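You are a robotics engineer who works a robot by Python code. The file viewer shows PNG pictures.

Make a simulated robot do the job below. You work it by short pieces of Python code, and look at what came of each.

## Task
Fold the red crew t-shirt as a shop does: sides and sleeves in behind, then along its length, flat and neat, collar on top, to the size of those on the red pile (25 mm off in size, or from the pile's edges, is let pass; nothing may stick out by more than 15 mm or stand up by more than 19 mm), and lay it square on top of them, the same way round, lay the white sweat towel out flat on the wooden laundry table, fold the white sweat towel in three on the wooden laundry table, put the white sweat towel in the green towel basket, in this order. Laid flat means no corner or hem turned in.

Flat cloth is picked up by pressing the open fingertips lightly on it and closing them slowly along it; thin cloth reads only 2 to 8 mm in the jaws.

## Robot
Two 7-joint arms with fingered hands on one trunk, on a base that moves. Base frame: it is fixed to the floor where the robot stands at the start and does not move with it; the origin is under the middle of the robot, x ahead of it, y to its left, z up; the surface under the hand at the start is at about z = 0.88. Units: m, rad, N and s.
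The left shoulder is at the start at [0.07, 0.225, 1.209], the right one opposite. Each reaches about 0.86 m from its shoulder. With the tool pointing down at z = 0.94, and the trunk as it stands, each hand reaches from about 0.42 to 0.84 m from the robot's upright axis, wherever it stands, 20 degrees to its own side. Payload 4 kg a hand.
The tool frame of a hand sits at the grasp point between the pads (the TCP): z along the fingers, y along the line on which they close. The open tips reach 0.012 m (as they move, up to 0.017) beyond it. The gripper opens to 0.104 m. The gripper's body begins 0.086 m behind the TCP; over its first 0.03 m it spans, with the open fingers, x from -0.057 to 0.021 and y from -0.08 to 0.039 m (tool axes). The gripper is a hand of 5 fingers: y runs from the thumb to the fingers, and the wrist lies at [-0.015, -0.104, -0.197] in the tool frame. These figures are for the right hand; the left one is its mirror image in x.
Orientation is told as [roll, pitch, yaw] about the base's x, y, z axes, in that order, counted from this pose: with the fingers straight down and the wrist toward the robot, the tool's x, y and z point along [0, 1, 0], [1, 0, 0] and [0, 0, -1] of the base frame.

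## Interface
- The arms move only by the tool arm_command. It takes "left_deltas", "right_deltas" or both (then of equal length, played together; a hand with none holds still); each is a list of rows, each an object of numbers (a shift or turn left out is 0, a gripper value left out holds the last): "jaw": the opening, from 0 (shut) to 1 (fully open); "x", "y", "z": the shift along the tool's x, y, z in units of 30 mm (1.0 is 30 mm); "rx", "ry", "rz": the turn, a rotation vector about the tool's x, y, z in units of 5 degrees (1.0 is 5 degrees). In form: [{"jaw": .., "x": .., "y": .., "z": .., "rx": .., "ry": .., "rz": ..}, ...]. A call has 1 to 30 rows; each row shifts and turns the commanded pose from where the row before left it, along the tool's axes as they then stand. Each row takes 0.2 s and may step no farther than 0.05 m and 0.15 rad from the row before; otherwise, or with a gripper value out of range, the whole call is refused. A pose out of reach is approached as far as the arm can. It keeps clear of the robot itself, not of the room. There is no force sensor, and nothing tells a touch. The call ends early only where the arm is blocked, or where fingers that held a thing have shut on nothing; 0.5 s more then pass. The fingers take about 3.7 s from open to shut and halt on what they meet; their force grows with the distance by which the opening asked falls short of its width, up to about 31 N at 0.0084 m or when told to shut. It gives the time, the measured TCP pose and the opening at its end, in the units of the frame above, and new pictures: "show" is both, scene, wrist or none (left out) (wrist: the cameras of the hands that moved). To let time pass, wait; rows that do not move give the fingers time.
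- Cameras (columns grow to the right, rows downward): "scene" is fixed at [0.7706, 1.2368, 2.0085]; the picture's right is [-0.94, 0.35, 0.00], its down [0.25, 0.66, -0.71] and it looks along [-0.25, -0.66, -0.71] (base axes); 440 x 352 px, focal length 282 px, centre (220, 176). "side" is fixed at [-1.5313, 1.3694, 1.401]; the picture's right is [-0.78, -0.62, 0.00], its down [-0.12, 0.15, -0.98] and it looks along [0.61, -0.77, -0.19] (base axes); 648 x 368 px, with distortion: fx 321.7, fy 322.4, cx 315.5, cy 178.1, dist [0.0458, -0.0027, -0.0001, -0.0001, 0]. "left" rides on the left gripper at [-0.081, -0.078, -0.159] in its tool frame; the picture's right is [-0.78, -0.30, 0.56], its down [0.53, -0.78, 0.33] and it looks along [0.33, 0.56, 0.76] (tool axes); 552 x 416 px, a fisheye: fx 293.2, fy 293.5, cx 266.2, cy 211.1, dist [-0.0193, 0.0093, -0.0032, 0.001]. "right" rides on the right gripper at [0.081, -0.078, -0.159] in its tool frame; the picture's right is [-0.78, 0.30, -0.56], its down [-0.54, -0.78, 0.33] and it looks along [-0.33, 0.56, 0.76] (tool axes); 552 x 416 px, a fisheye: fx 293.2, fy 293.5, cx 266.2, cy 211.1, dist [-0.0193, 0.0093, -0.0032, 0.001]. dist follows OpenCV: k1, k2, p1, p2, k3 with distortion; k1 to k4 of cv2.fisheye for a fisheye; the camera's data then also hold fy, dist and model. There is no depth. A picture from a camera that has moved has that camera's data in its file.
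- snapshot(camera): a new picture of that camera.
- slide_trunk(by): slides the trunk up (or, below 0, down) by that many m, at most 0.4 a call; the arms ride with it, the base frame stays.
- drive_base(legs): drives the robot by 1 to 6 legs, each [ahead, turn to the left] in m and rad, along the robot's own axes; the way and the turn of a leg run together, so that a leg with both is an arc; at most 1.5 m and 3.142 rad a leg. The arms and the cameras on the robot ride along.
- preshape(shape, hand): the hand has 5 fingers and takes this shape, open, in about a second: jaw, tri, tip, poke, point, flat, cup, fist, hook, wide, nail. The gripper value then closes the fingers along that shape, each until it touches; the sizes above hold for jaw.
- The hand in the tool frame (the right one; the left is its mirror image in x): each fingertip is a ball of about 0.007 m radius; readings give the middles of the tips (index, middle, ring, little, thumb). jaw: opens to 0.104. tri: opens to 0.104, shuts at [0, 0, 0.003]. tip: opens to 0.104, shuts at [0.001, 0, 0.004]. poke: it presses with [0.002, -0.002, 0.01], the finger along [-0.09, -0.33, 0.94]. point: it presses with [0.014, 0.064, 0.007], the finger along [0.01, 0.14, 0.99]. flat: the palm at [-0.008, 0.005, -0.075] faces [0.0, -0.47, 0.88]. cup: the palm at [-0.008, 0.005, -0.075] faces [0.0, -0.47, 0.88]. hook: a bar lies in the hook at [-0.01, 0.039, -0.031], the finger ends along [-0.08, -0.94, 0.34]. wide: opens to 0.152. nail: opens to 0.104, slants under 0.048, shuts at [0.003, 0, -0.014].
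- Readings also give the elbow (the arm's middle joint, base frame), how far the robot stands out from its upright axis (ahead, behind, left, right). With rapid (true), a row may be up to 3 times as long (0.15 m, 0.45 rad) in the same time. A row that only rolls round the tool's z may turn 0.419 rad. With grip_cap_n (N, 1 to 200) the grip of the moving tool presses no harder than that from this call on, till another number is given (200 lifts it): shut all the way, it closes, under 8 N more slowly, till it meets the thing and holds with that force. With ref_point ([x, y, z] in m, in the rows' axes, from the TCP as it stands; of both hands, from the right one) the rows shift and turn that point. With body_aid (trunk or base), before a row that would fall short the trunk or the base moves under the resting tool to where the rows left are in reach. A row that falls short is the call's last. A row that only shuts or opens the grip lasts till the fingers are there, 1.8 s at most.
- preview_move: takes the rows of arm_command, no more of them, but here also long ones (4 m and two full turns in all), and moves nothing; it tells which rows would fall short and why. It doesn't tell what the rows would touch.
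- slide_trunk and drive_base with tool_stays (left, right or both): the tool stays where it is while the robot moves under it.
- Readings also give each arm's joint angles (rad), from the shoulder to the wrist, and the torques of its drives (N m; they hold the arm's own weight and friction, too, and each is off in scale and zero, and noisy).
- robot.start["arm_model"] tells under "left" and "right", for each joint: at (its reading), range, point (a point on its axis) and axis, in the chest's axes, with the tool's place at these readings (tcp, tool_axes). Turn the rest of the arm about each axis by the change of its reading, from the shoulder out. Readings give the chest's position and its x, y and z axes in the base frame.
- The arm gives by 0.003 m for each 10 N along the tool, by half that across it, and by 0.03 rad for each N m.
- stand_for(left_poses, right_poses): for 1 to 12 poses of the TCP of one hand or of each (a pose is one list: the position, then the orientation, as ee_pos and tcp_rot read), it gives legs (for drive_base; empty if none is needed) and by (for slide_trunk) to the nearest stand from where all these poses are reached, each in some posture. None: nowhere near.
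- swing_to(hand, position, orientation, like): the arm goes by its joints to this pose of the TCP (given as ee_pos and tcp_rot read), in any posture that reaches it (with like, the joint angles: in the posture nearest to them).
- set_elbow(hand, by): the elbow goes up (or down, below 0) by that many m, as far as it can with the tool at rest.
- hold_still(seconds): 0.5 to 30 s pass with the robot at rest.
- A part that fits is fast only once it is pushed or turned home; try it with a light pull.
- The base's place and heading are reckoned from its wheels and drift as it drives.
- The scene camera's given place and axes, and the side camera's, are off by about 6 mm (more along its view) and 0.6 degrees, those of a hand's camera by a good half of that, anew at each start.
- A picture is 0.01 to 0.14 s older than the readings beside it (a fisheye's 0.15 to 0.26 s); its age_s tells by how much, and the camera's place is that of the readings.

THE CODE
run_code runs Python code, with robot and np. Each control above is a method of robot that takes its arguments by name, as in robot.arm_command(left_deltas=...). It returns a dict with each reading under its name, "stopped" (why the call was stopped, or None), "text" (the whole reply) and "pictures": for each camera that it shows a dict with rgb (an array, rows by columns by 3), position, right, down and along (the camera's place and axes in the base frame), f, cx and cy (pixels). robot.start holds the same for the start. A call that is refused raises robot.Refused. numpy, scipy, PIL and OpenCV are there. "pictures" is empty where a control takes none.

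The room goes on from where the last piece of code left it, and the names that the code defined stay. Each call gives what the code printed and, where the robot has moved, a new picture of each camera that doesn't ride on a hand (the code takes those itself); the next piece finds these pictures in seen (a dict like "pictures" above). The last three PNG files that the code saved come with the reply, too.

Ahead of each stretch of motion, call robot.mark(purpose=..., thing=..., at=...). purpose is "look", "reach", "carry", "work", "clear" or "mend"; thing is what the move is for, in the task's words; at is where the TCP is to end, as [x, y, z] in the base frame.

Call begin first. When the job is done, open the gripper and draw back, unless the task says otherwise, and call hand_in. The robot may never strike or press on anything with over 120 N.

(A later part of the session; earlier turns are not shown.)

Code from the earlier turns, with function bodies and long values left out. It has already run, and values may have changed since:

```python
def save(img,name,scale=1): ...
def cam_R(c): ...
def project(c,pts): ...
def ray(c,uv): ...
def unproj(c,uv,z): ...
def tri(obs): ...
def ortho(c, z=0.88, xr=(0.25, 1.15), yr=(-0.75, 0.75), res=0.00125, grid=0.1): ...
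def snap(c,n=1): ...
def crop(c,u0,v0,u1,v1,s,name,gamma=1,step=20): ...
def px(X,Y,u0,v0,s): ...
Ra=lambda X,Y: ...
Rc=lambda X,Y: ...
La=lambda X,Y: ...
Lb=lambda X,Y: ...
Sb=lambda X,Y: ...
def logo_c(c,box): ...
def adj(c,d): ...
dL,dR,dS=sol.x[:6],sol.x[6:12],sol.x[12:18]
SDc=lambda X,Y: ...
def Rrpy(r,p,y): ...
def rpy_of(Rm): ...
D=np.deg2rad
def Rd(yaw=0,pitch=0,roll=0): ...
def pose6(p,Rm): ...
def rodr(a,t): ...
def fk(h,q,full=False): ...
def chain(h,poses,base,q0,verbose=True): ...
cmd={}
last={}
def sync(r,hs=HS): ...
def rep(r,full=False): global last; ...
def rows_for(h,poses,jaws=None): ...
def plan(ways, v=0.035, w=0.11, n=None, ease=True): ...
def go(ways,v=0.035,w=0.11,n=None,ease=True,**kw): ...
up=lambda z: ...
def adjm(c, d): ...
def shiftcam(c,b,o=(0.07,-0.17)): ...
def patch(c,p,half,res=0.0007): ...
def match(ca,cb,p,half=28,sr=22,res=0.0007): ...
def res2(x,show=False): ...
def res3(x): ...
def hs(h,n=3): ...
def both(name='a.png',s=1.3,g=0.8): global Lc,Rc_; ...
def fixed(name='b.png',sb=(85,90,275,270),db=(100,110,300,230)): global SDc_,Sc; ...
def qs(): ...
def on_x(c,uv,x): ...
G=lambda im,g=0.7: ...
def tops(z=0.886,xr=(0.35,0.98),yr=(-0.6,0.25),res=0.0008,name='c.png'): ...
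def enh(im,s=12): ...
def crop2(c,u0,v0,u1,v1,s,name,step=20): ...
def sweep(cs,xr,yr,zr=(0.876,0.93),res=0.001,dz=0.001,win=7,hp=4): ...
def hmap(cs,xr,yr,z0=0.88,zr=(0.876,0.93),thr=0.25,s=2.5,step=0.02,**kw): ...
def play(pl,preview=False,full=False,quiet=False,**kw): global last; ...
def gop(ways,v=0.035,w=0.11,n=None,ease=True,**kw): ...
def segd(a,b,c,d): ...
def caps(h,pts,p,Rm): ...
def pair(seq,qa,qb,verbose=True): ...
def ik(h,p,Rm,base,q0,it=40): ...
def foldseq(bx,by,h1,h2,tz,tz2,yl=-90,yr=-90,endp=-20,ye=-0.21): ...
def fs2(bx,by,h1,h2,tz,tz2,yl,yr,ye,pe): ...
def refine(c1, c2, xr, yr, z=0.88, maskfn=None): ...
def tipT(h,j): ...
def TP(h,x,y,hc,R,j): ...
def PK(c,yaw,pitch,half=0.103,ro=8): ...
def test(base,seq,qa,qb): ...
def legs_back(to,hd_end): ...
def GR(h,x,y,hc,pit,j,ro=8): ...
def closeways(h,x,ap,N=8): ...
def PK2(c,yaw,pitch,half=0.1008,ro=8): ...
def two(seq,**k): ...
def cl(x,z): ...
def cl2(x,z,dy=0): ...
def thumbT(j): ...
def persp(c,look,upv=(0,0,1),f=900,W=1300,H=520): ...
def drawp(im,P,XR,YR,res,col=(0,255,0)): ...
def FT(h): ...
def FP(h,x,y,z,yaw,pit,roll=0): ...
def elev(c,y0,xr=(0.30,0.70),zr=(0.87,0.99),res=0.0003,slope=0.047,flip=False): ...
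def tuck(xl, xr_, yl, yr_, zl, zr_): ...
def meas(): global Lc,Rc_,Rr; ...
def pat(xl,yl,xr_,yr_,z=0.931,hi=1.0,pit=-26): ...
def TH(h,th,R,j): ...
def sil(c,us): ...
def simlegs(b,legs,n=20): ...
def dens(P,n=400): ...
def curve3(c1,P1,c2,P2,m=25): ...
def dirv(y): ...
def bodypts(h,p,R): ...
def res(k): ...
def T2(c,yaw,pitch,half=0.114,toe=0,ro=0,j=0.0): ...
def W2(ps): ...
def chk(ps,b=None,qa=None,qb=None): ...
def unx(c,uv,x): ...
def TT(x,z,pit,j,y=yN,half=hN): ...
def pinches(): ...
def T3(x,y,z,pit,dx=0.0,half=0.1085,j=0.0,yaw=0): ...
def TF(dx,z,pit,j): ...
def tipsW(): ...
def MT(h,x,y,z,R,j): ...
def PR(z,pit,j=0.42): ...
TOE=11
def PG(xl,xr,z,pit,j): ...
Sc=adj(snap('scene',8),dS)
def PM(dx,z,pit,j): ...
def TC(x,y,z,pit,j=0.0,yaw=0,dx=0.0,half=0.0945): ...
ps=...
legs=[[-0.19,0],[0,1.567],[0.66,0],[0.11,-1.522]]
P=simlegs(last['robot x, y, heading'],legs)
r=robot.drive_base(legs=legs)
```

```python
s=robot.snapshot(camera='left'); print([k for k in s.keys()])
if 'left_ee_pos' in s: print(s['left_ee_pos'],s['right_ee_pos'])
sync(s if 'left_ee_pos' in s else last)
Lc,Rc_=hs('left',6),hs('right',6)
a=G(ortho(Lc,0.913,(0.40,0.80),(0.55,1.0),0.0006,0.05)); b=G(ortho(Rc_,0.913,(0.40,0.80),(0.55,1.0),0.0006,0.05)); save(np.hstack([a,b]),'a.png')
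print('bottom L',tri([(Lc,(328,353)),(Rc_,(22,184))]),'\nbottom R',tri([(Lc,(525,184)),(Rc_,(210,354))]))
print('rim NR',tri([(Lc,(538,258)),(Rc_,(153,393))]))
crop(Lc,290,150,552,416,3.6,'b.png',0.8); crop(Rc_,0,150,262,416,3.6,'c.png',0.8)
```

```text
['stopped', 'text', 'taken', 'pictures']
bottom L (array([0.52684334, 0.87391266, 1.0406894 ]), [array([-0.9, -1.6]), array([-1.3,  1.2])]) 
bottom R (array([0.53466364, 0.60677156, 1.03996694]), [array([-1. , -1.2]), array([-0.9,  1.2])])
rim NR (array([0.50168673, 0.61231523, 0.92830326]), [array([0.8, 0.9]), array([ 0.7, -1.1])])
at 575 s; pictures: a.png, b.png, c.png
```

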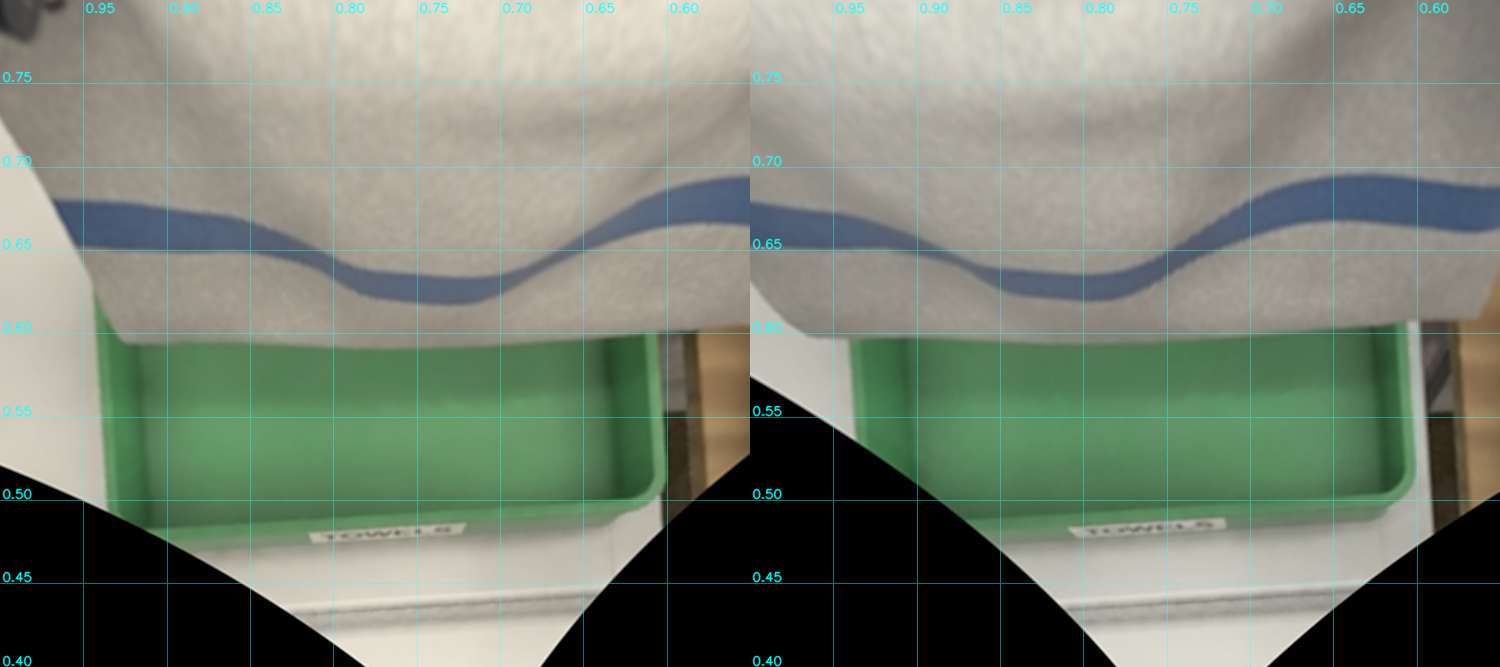

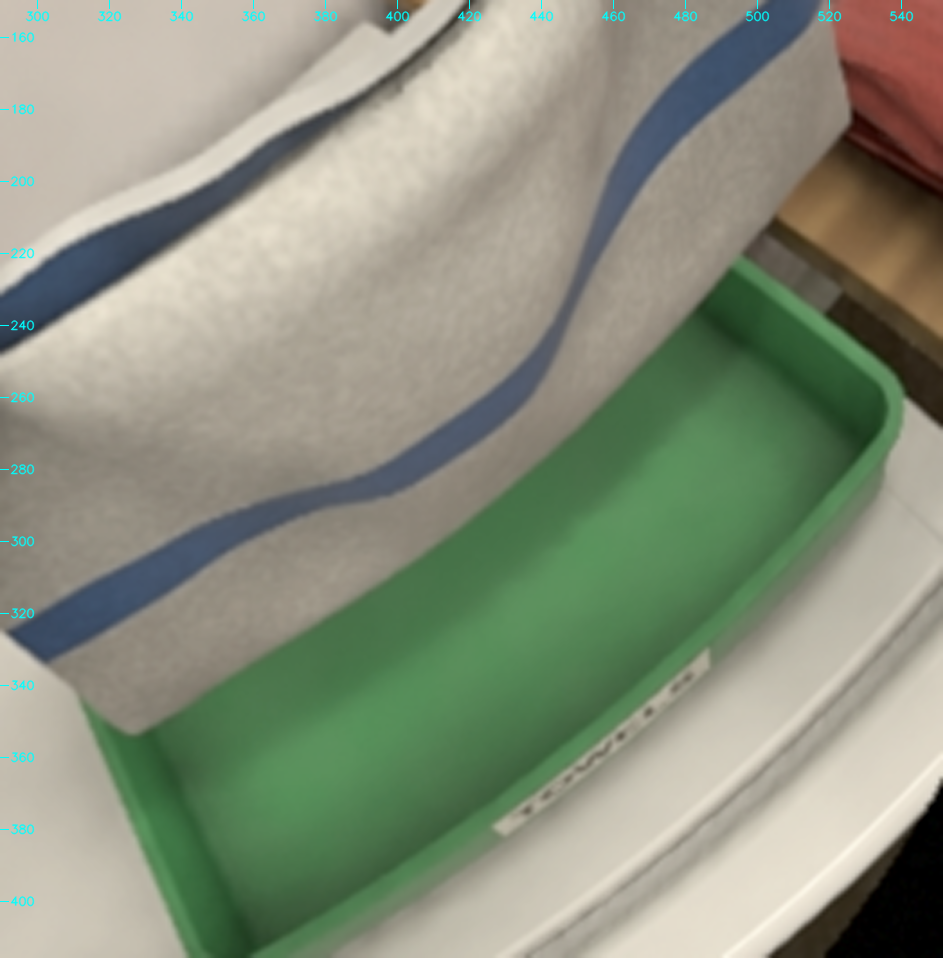

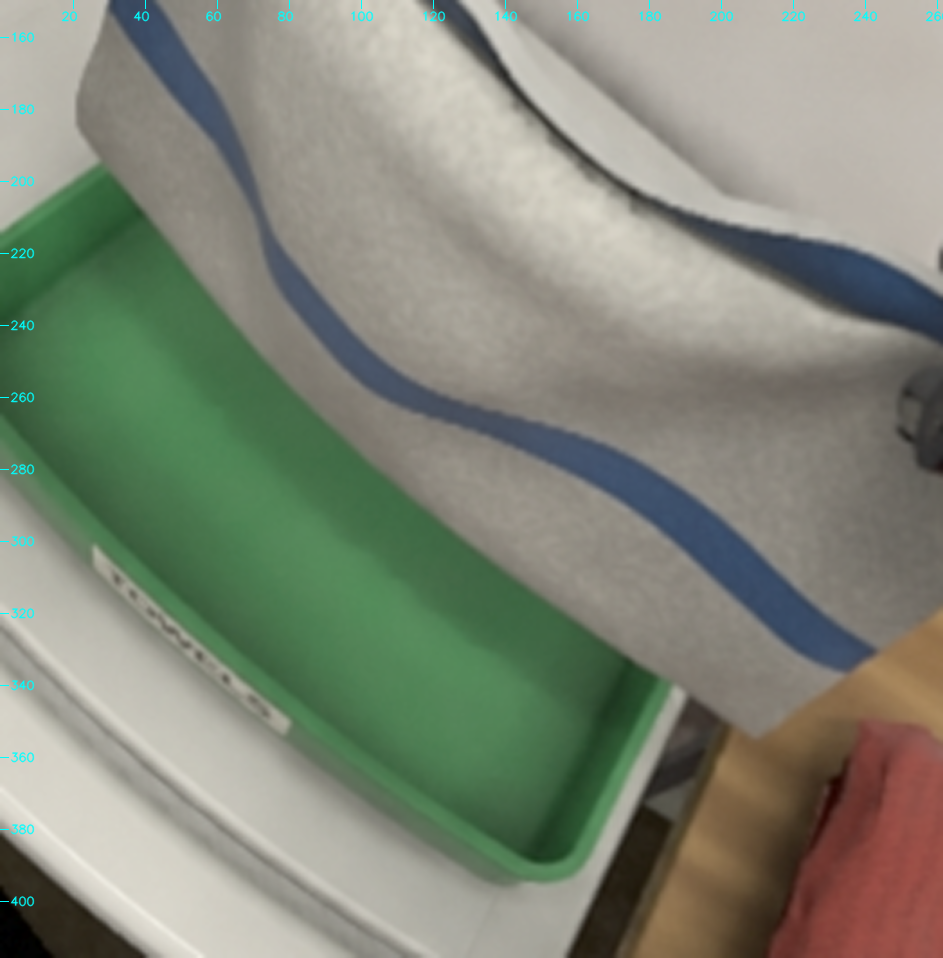

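```python
YB=3.8; fB=dirv(YB); tB=np.array([-fB[1],fB[0],0]); oB=np.array([0.492,0.769,0])
def BK(u,z,pit,v=0.003,j=0.0):
    c=oB+u*fB+v*tB; return TC(c[0],c[1],z,pit,j,yaw=YB)
ps=[BK(0.12,1.15,-22),BK(0.178,1.08,-22),BK(0.183,1.012,-22),BK(0.155,0.992,-22),BK(0.107,0.955,-20),BK(0.072,0.918,-15),BK(0.058,0.897,-11)]
chk(ps[2:])
robot.mark(purpose='carry',thing='white sweat towel',at=ps[-1][1][0].round(3).tolist())
pr=go(W2(ps),v=0.018,preview=True)
r=gop(W2(ps[:3]),v=0.02)
both('a.png',1.4); Sc=adj(snap('scene',6),dS); crop(Sc,150,215,280,352,7,'b.png',0.8)
```

```text
[0.674 0.784 1.012] L [ 0.78  0.51 -1.1   1.6   0.08 -0.91  1.03] 0.000 [0.29 1.14 1.16] R [ 0.76  0.54 -1.06  1.6   0.12 -0.86  0.96] 0.000 [0.32 0.39 1.16]
[0.646 0.782 0.992] L [ 0.69  0.53 -1.09  1.67 -0.01 -0.92  1.06] 0.000 [0.27 1.15 1.14] R [ 0.67  0.56 -1.05  1.67  0.04 -0.86  1.  ] 0.000 [0.3  0.39 1.14]
[0.599 0.779 0.955] L [ 0.57  0.55 -1.09  1.75 -0.1  -0.95  1.11] 0.000 [0.24 1.15 1.12] R [ 0.55  0.59 -1.05  1.75 -0.06 -0.89  1.05] 0.000 [0.27 0.38 1.13]
[0.564 0.777 0.918] L [ 0.5   0.55 -1.1   1.75 -0.09 -0.97  1.1 ] 0.000 [0.22 1.15 1.11] R [ 0.48  0.59 -1.07  1.76 -0.05 -0.91  1.05] 0.000 [0.25 0.37 1.12]
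[0.55  0.776 0.897] L [ 0.48  0.53 -1.1   1.73 -0.04 -0.99  1.06] 0.000 [0.22 1.14 1.11] R [ 0.47  0.58 -1.07  1.74 -0.   -0.93  1.02] 0.000 [0.25 0.38 1.11]
26 rows: every row is in reach
15 rows: every row is in reach
t 578.8 stopped None base [0.0223, 0.7568, 0.053] chest z 1.3636
  l [0.6676 0.8784 1.0121] [  0.2 -22.1  -7.5] w 0.0113 err mm [-0.5 -0.   0.1] deg [ 0.1 -0.1 -0.2]
  r [0.6807 0.6899 1.013 ] [  0.  -22.1  14.7] w 0.0066 err mm [0.  0.1 1. ] deg [ 0.  -0.1 -0.1]
at 579 s; pictures: scene, side, a.png, b.png
```

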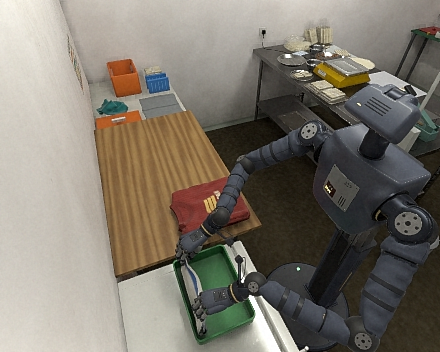

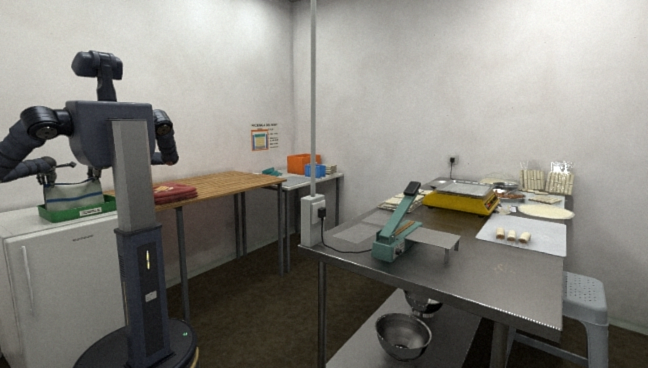

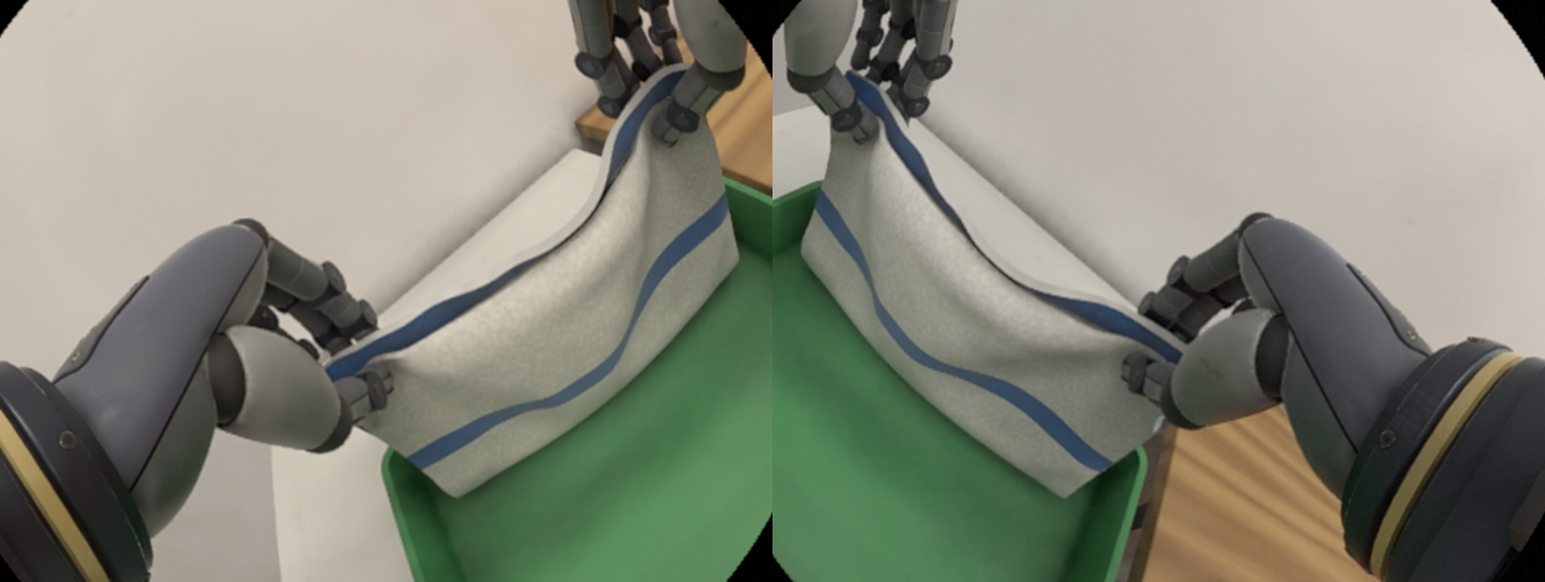

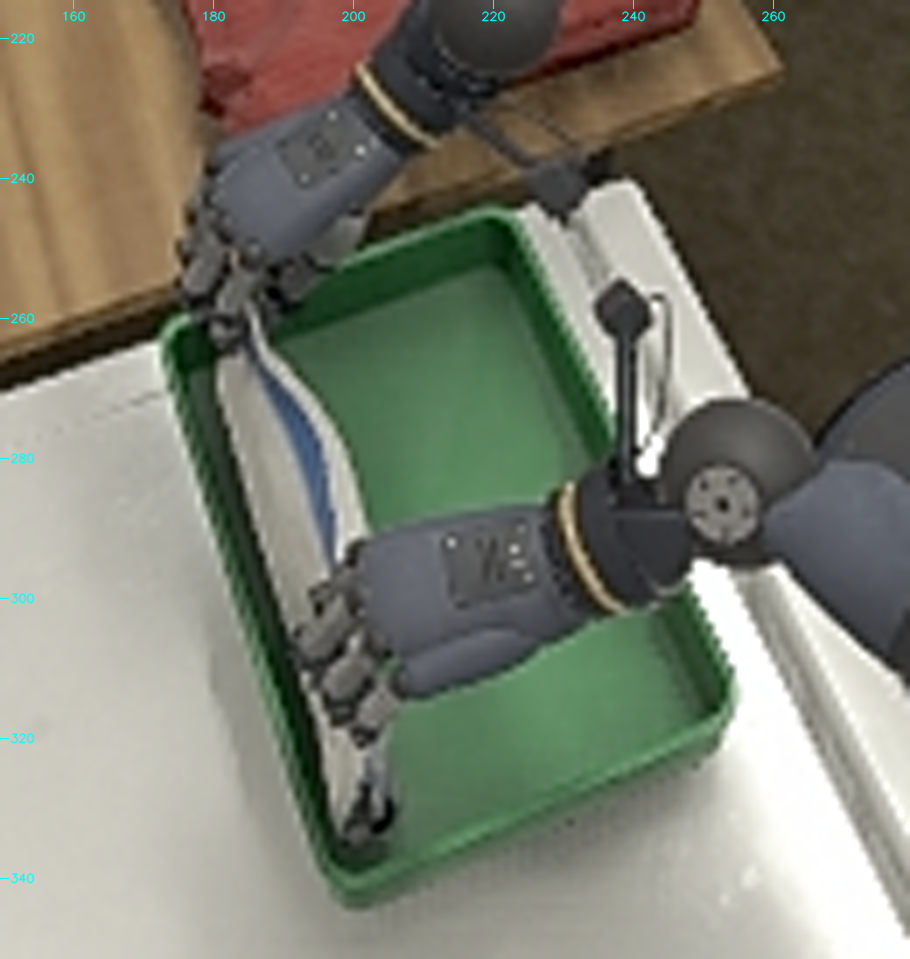

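```python
r=gop(W2([BK(0.176,1.002,-22),BK(0.153,0.99,-22)]+ps[4:]),v=0.016,full=True); tipsW()
Lc,Rc_=hs('left',6),hs('right',6); both('a.png',1.4); Sc=adj(snap('scene',6),dS); crop(Sc,150,215,280,352,7,'b.png',0.8)
a=G(ortho(Lc,0.913,(0.44,0.76),(0.55,1.0),0.0006,0.05)); b=G(ortho(Rc_,0.913,(0.44,0.76),(0.55,1.0),0.0006,0.05)); save(np.hstack([a,b]),'c.png')
```

```text
13 rows: every row is in reach
t 582.1 stopped None base [0.0222, 0.7568, 0.053] chest z 1.3635
  l [0.5431 0.8695 0.8971] [ -0.1 -11.1  -7.2] w 0.0109 err mm [-0.3 -0.6  0.1] deg [-0.1 -0.1 -0. ]
     q [0.518, 0.543, -1.154, 1.728, -0.042, -0.986, 1.11] tq [9.59, 2.83, 5.44, 5.4, -0.71, 0.36, -0.07]
     tips [[-0.0058, 0.0142, 0.0039], [0.0114, 0.0129, 0.0034], [0.028, 0.0083, 0.0011], [0.0435, 0.0108, -0.0113], [-0.0018, -0.0036, 0.0014]]
  r [0.5557 0.6811 0.8981] [ -0.1 -11.   14.8] w 0.0066 err mm [-0.2 -0.4  1.1] deg [-0.1 -0.  -0. ]
     q [0.497, 0.599, -1.112, 1.744, 0.0, -0.935, 1.056] tq [11.54, 1.94, 6.29, 4.62, -0.61, 0.45, 0.01]
     tips [[0.0064, 0.013, 0.0039], [-0.011, 0.0106, 0.0044], [-0.0281, 0.0061, 0.0], [-0.0421, 0.0065, -0.0125], [0.0015, -0.006, 0.0009]]
left [[0.5569, 0.8619, 0.896], [0.5577, 0.8791, 0.8962], [0.5396, 0.8681, 0.895]]
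right [[0.5671, 0.6907, 0.8967], [0.5694, 0.6733, 0.8958], [0.5498, 0.6811, 0.8961]]
at 582 s; pictures: scene, side, a.png, b.png, c.png
```

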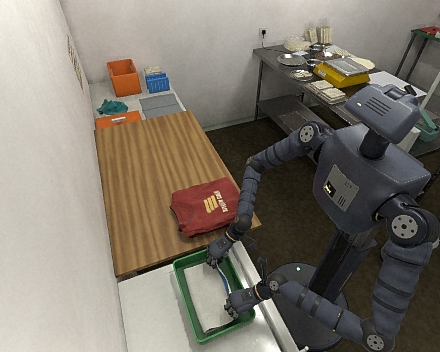

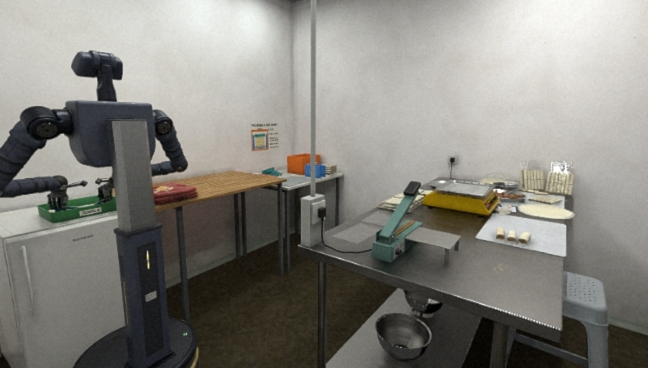

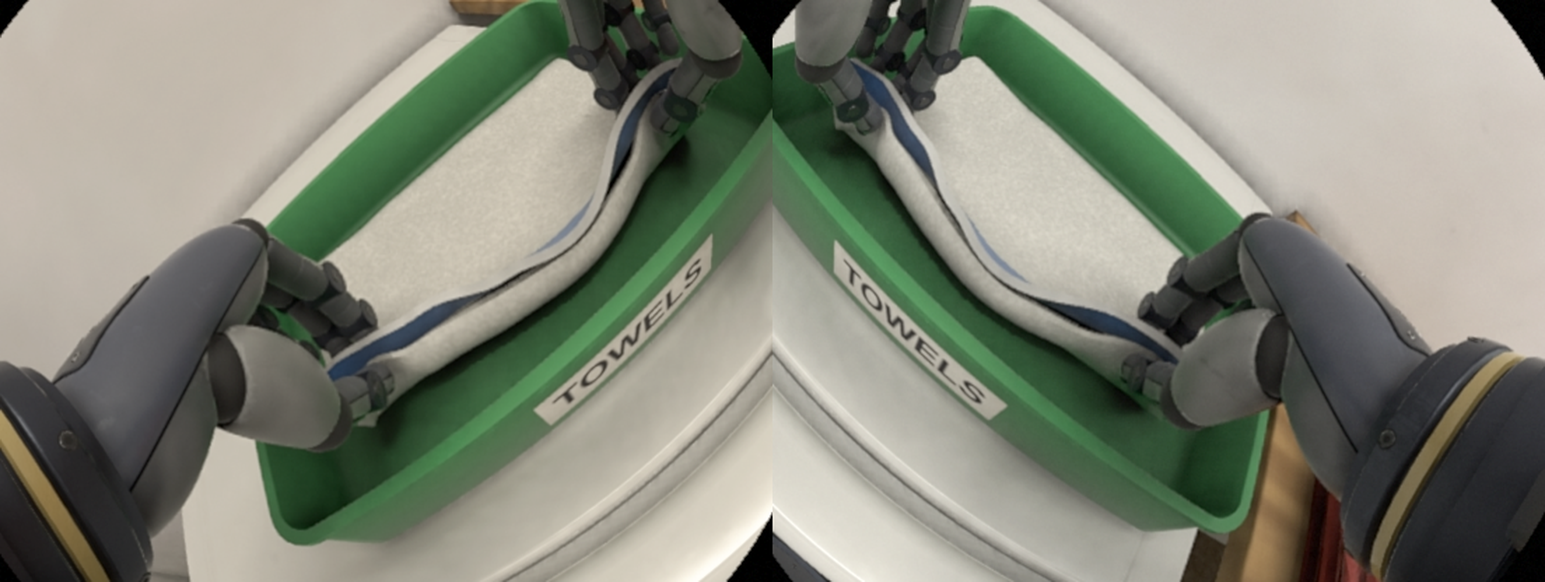

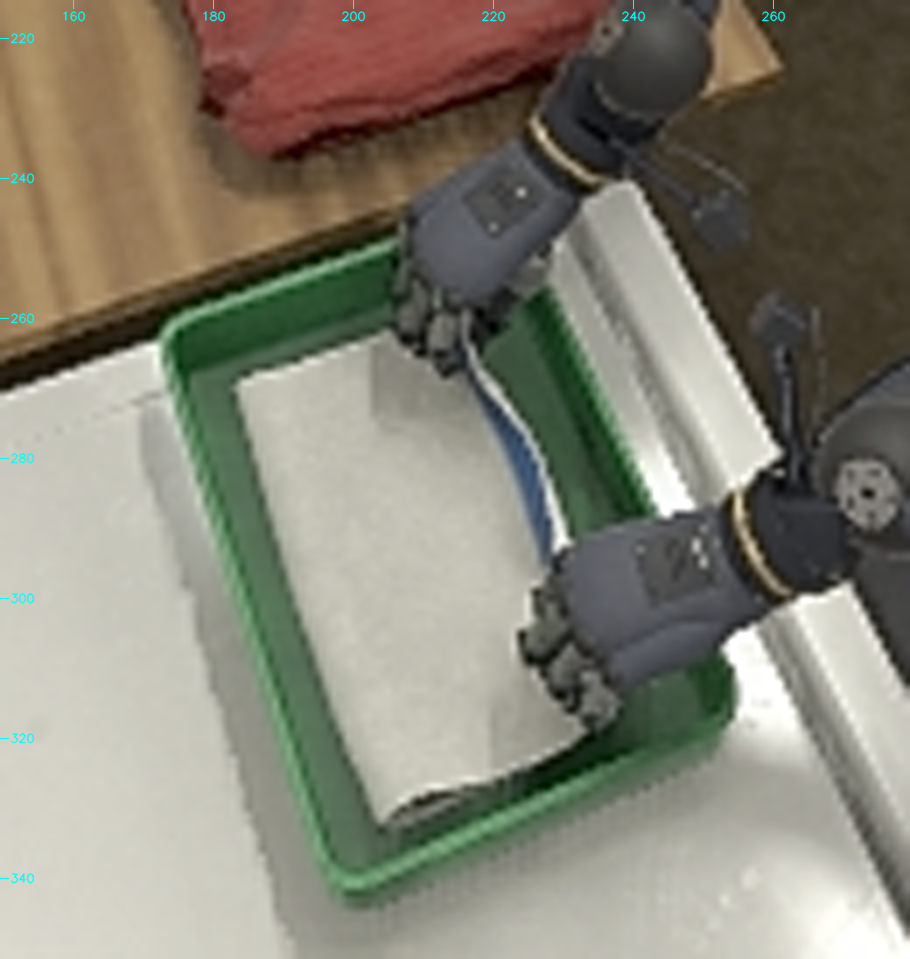

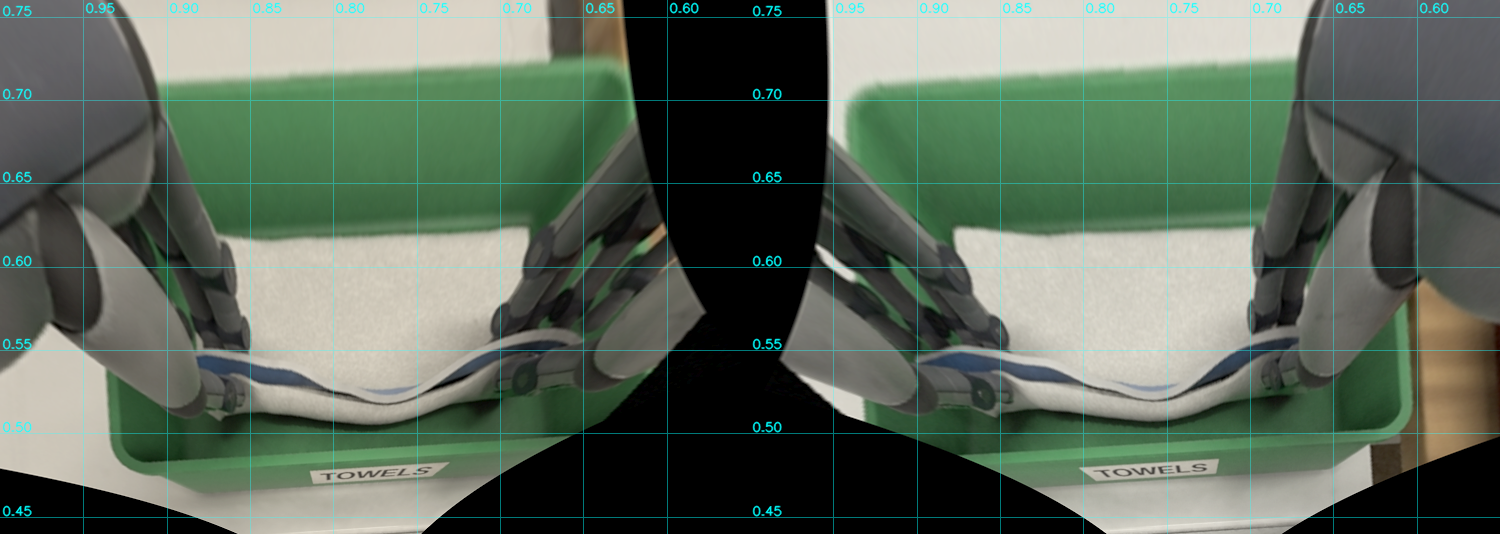

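```python
robot.mark(purpose='clear',thing='white sweat towel',at=[0.50,0.66,1.06])
ways={}; ways2={}
for h,sg in (('left',1),('right',-1)):
    p,R=cmd[h]; th=p+R@thumbT(0.05)
    ways[h]=[TH(h,th+up(-0.003),R,0.36)]
    ways2[h]=[TH(h,th-0.018*fB+up(0.003),R,0.38),TH(h,th-0.034*fB+up(0.032),R,0.38),TH(h,th-0.045*fB+up(0.085)+sg*0.008*tB,R,0.42)]
r=go(ways,n=6,ease=False)
r=gop(ways2,v=0.012,full=True)
Lc,Rc_=hs('left',6),hs('right',6); both('a.png',1.4); Sc=adj(snap('scene',6),dS); crop(Sc,150,215,280,352,7,'b.png',0.8)
```

```text
t 584.1 stopped None base [0.0223, 0.7568, 0.053] chest z 1.3635
  l [0.5589 0.8682 0.8971] [ -0.1 -11.2  -7.2] w 0.0351 err mm [-0.2  0.1  0. ] deg [-0.1 -0.2 -0. ]
  r [0.5707 0.6855 0.8975] [ -0.1 -11.   14.7] w 0.0351 err mm [-0.5 -0.1  0.4] deg [-0.1 -0.  -0.1]
11 rows: every row is in reach
t 586.7 stopped None base [0.0222, 0.7568, 0.053] chest z 1.3627
  l [0.516  0.8724 0.9865] [ -0.1 -11.2  -7.2] w 0.0417 err mm [-0.7 -0.4  0.8] deg [-0.1 -0.2 -0. ]
     q [0.569, 0.63, -1.1, 2.037, 0.079, -1.236, 1.054] tq [9.55, 2.84, 6.04, 4.81, -0.86, 0.5, -0.09]
     tips [[-0.0057, 0.0286, 0.0047], [0.0117, 0.0291, 0.0024], [0.0274, 0.0282, 0.001], [0.0419, 0.0309, -0.0113], [-0.0003, -0.0285, 0.0036]]
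  r [0.5289 0.6749 0.9858] [ -0.1 -11.   14.7] w 0.041 err mm [-0.9 -0.5  0.1] deg [-0.1 -0.  -0.1]
     q [0.546, 0.698, -1.063, 2.049, 0.122, -1.173, 1.016] tq [11.45, 2.63, 6.46, 4.18, -0.67, 0.46, -0.04]
     tips [[0.0066, 0.028, 0.004], [-0.0102, 0.0292, 0.0031], [-0.028, 0.0293, -0.0004], [-0.0425, 0.0308, -0.0119], [0.0008, -0.03, 0.0034]]
at 587 s; pictures: scene, side, a.png, b.png
```

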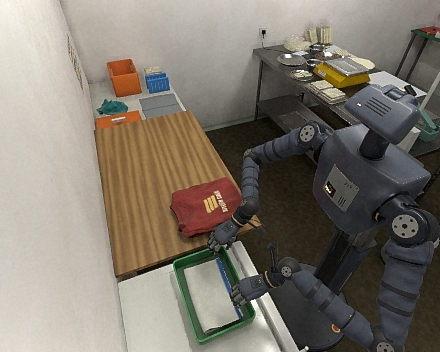

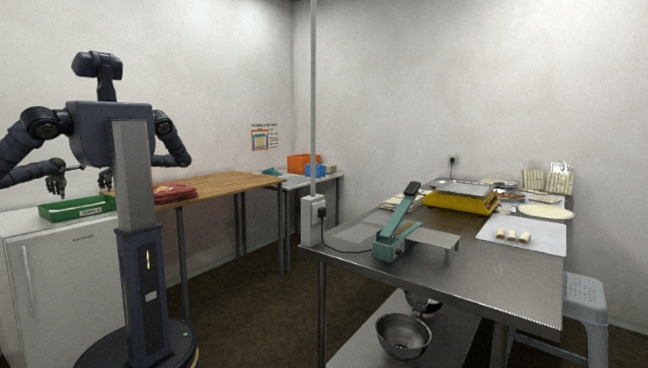

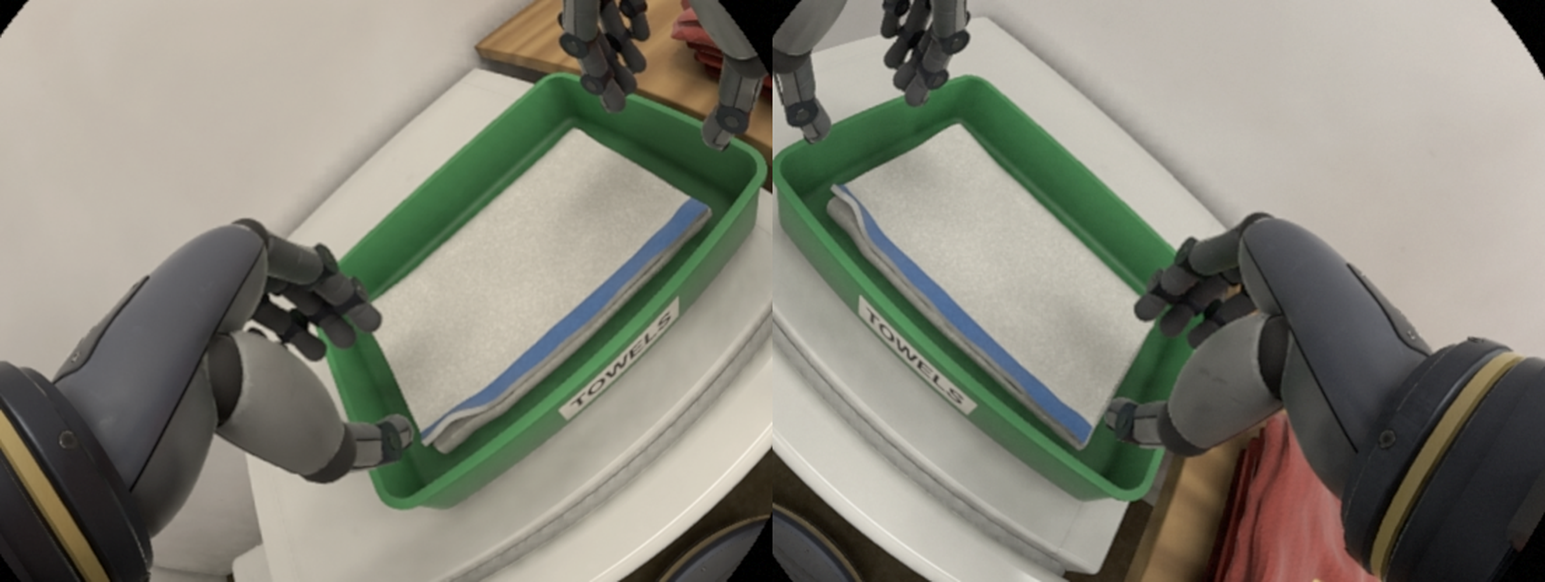

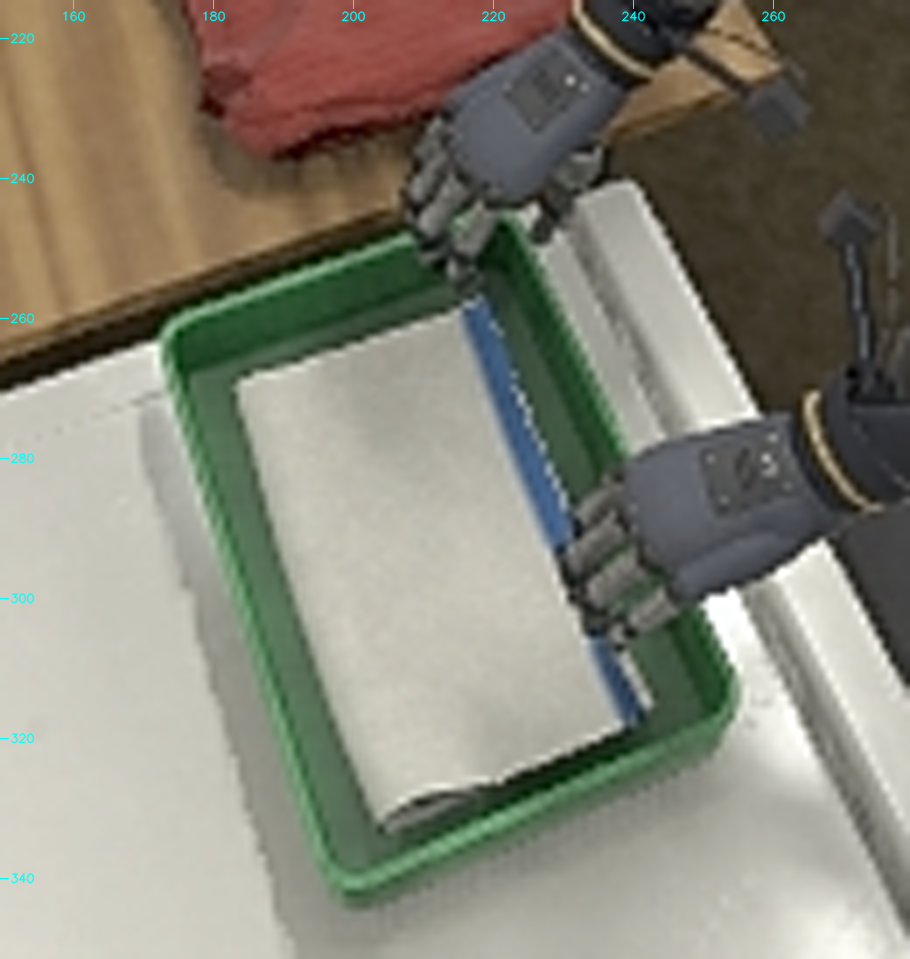

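```python
robot.mark(purpose='clear',thing='white sweat towel',at=[0.49,0.61,1.14])
c=oB-0.015*fB
ways={h:[(c+sg*0.17*tB+up(1.14),Rd(YB-sg*TOE,-18,0),1.0)] for h,sg in (('left',1),('right',-1))}
r=gop(ways,n=10,full=True)
Lc,Rc_=hs('left',6),hs('right',6); both('a.png',1.4)
Sc=adj(snap('scene',10),dS); crop(Sc,85,100,290,352,4,'b.png',0.8)
a=G(ortho(Lc,0.872,(0.45,0.76),(0.57,0.98),0.0006,0.05)); b=G(ortho(Sc,0.872,(0.47,0.78),(0.57,0.98),0.0006,0.05)); n=min(len(a),len(b)); save(np.hstack([a[:n],b[:n]]),'c.png')
```

```text
10 rows: every row is in reach
t 589.1 stopped None base [0.0223, 0.7568, 0.053] chest z 1.3633
  l [0.4646 0.9371 1.1408] [ -0.1 -17.9  -7.2] w 0.0983 err mm [-1.2 -0.5  0.8] deg [-0.1  0.1 -0.1]
     q [0.651, 0.934, -0.878, 2.506, 0.326, -1.428, 1.056] tq [8.21, 6.08, 5.6, 2.47, -0.93, 0.5, -0.07]
     tips [[-0.0058, 0.057, 0.0034], [0.011, 0.0591, 0.0042], [0.0268, 0.0596, 0.0], [0.0434, 0.0568, -0.0191], [0.0002, -0.0594, 0.0021]]
  r [0.4877 0.5983 1.1402] [  0.  -17.8  14.8] w 0.0955 err mm [-0.6 -0.1  0.2] deg [-0.   0.2 -0. ]
     q [0.616, 1.082, -0.827, 2.494, 0.401, -1.271, 1.045] tq [8.27, 5.41, 6.71, 2.07, -0.87, 0.58, 0.03]
     tips [[0.0062, 0.0581, 0.003], [-0.011, 0.0589, 0.0026], [-0.0278, 0.0598, 0.0014], [-0.0438, 0.0577, -0.019], [-0.0003, -0.0593, 0.0021]]
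at 591 s; pictures: scene, side, a.png, b.png, c.png
```

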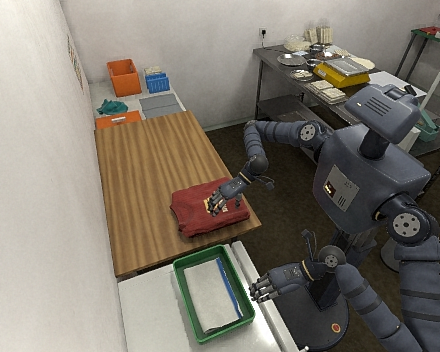

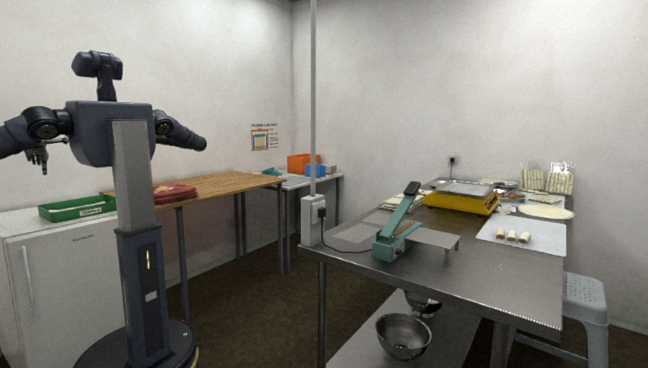

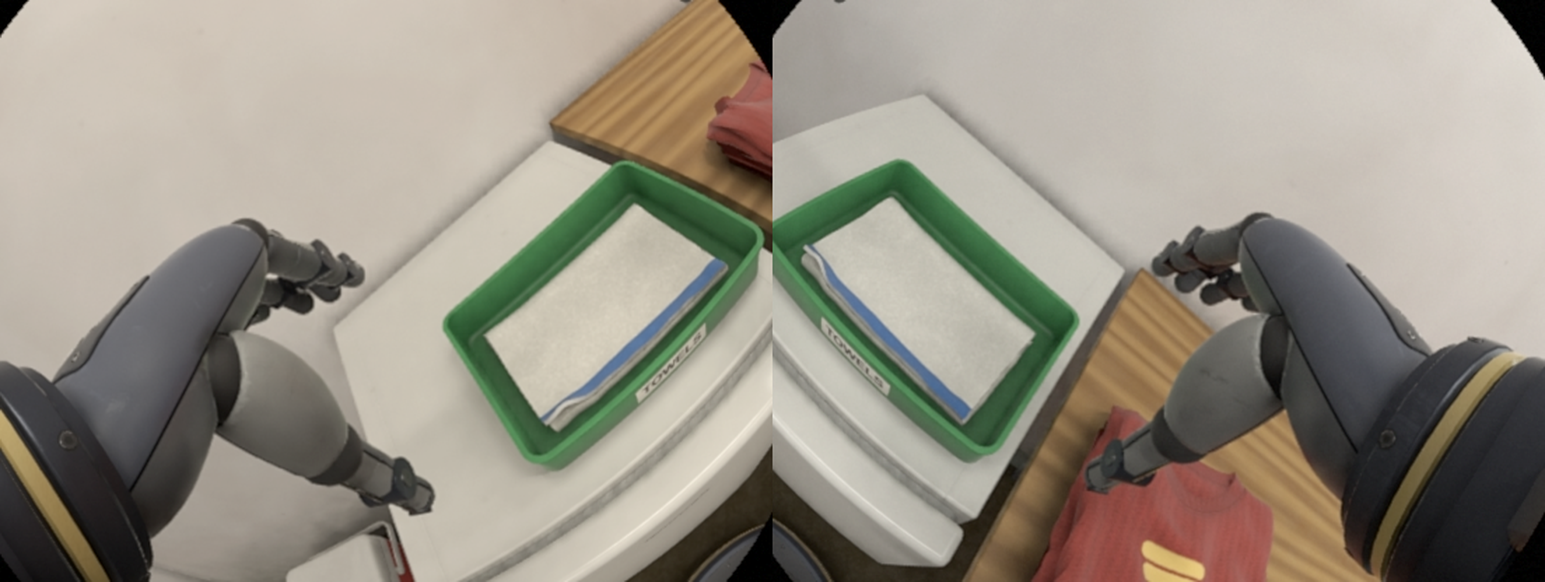

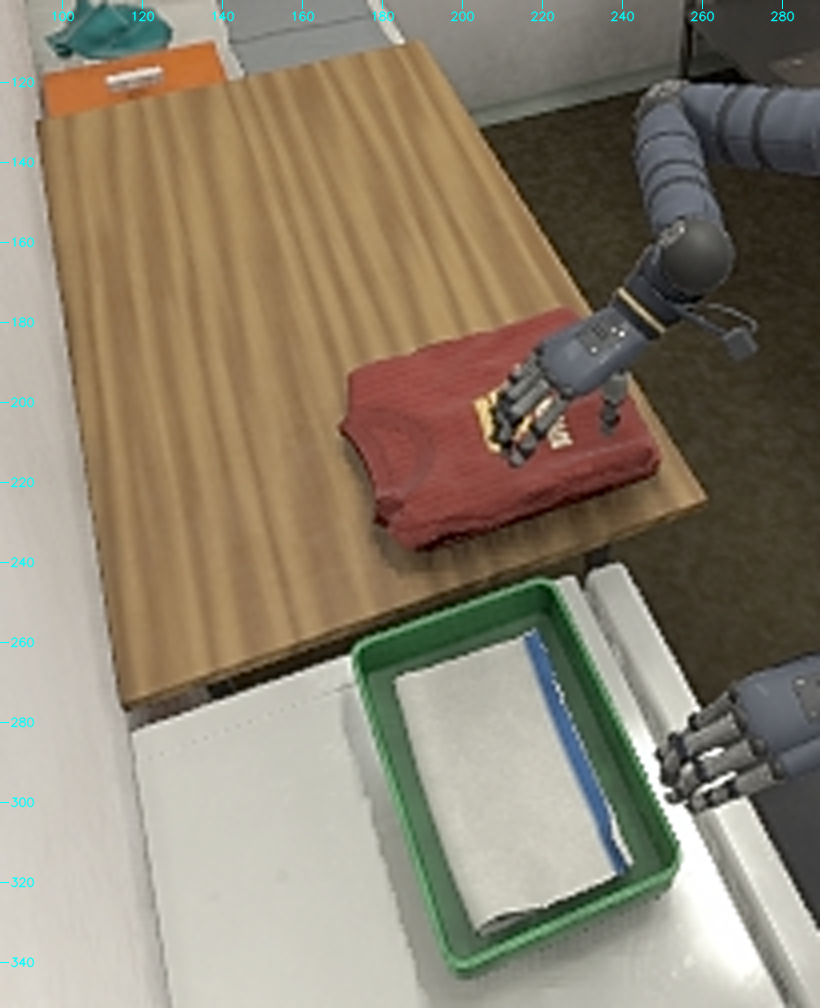

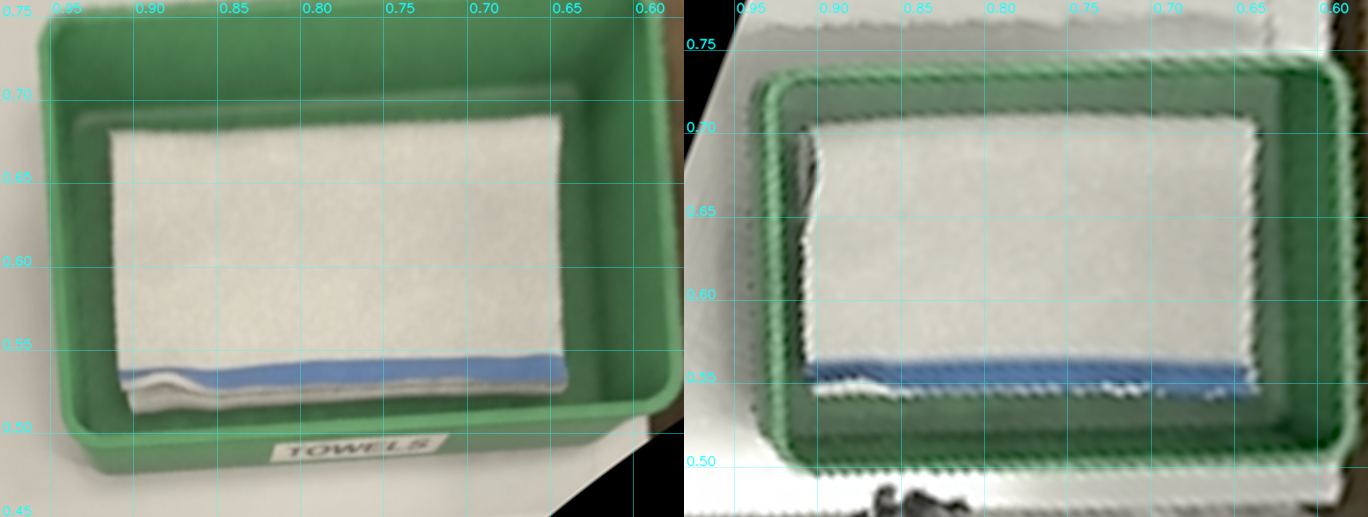

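```python
P0=robot.start['pictures']; print(P0.keys())
save(np.hstack([P0['scene']['rgb'],Sc['rgb']]),'a.png',1.9)
sd=snap('side',4)
if 'side' in P0: save(np.vstack([P0['side']['rgb'],sd['rgb']]),'b.png',1.7)
```

```text
dict_keys(['scene', 'right', 'left', 'side'])
at 593 s; pictures: a.png, b.png
```

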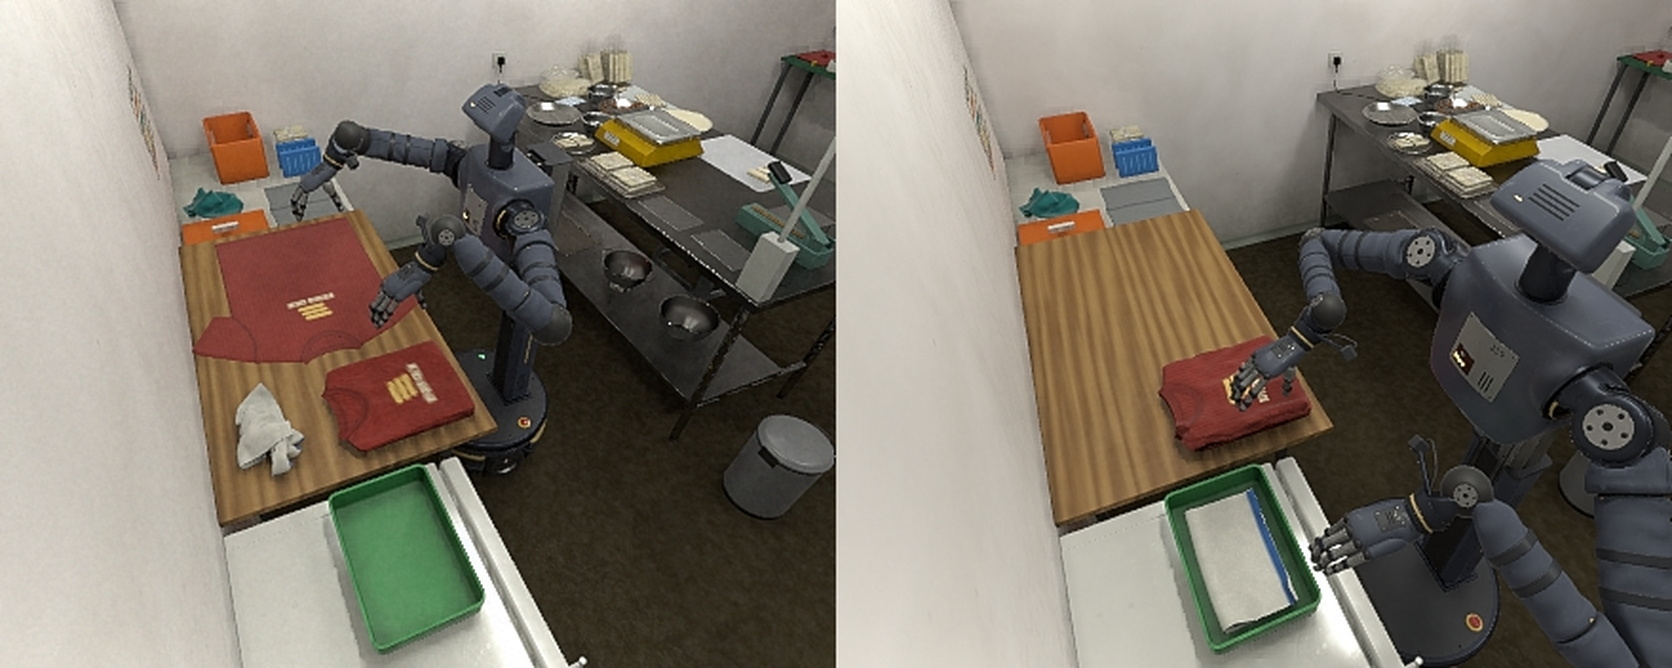

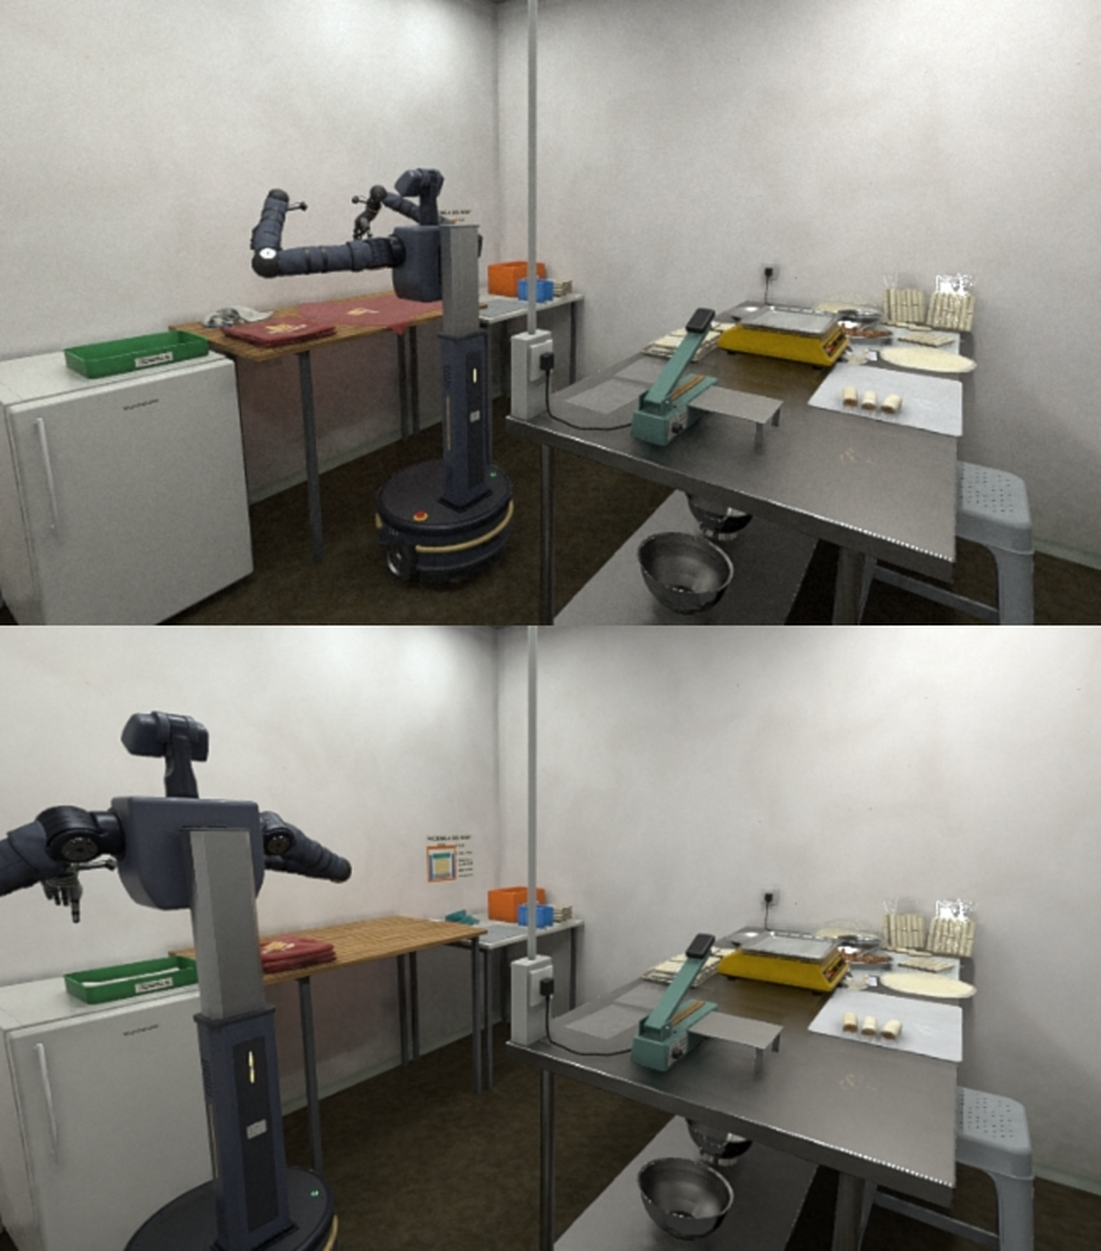

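Request:
hand_in()

```text
Handed in.
```

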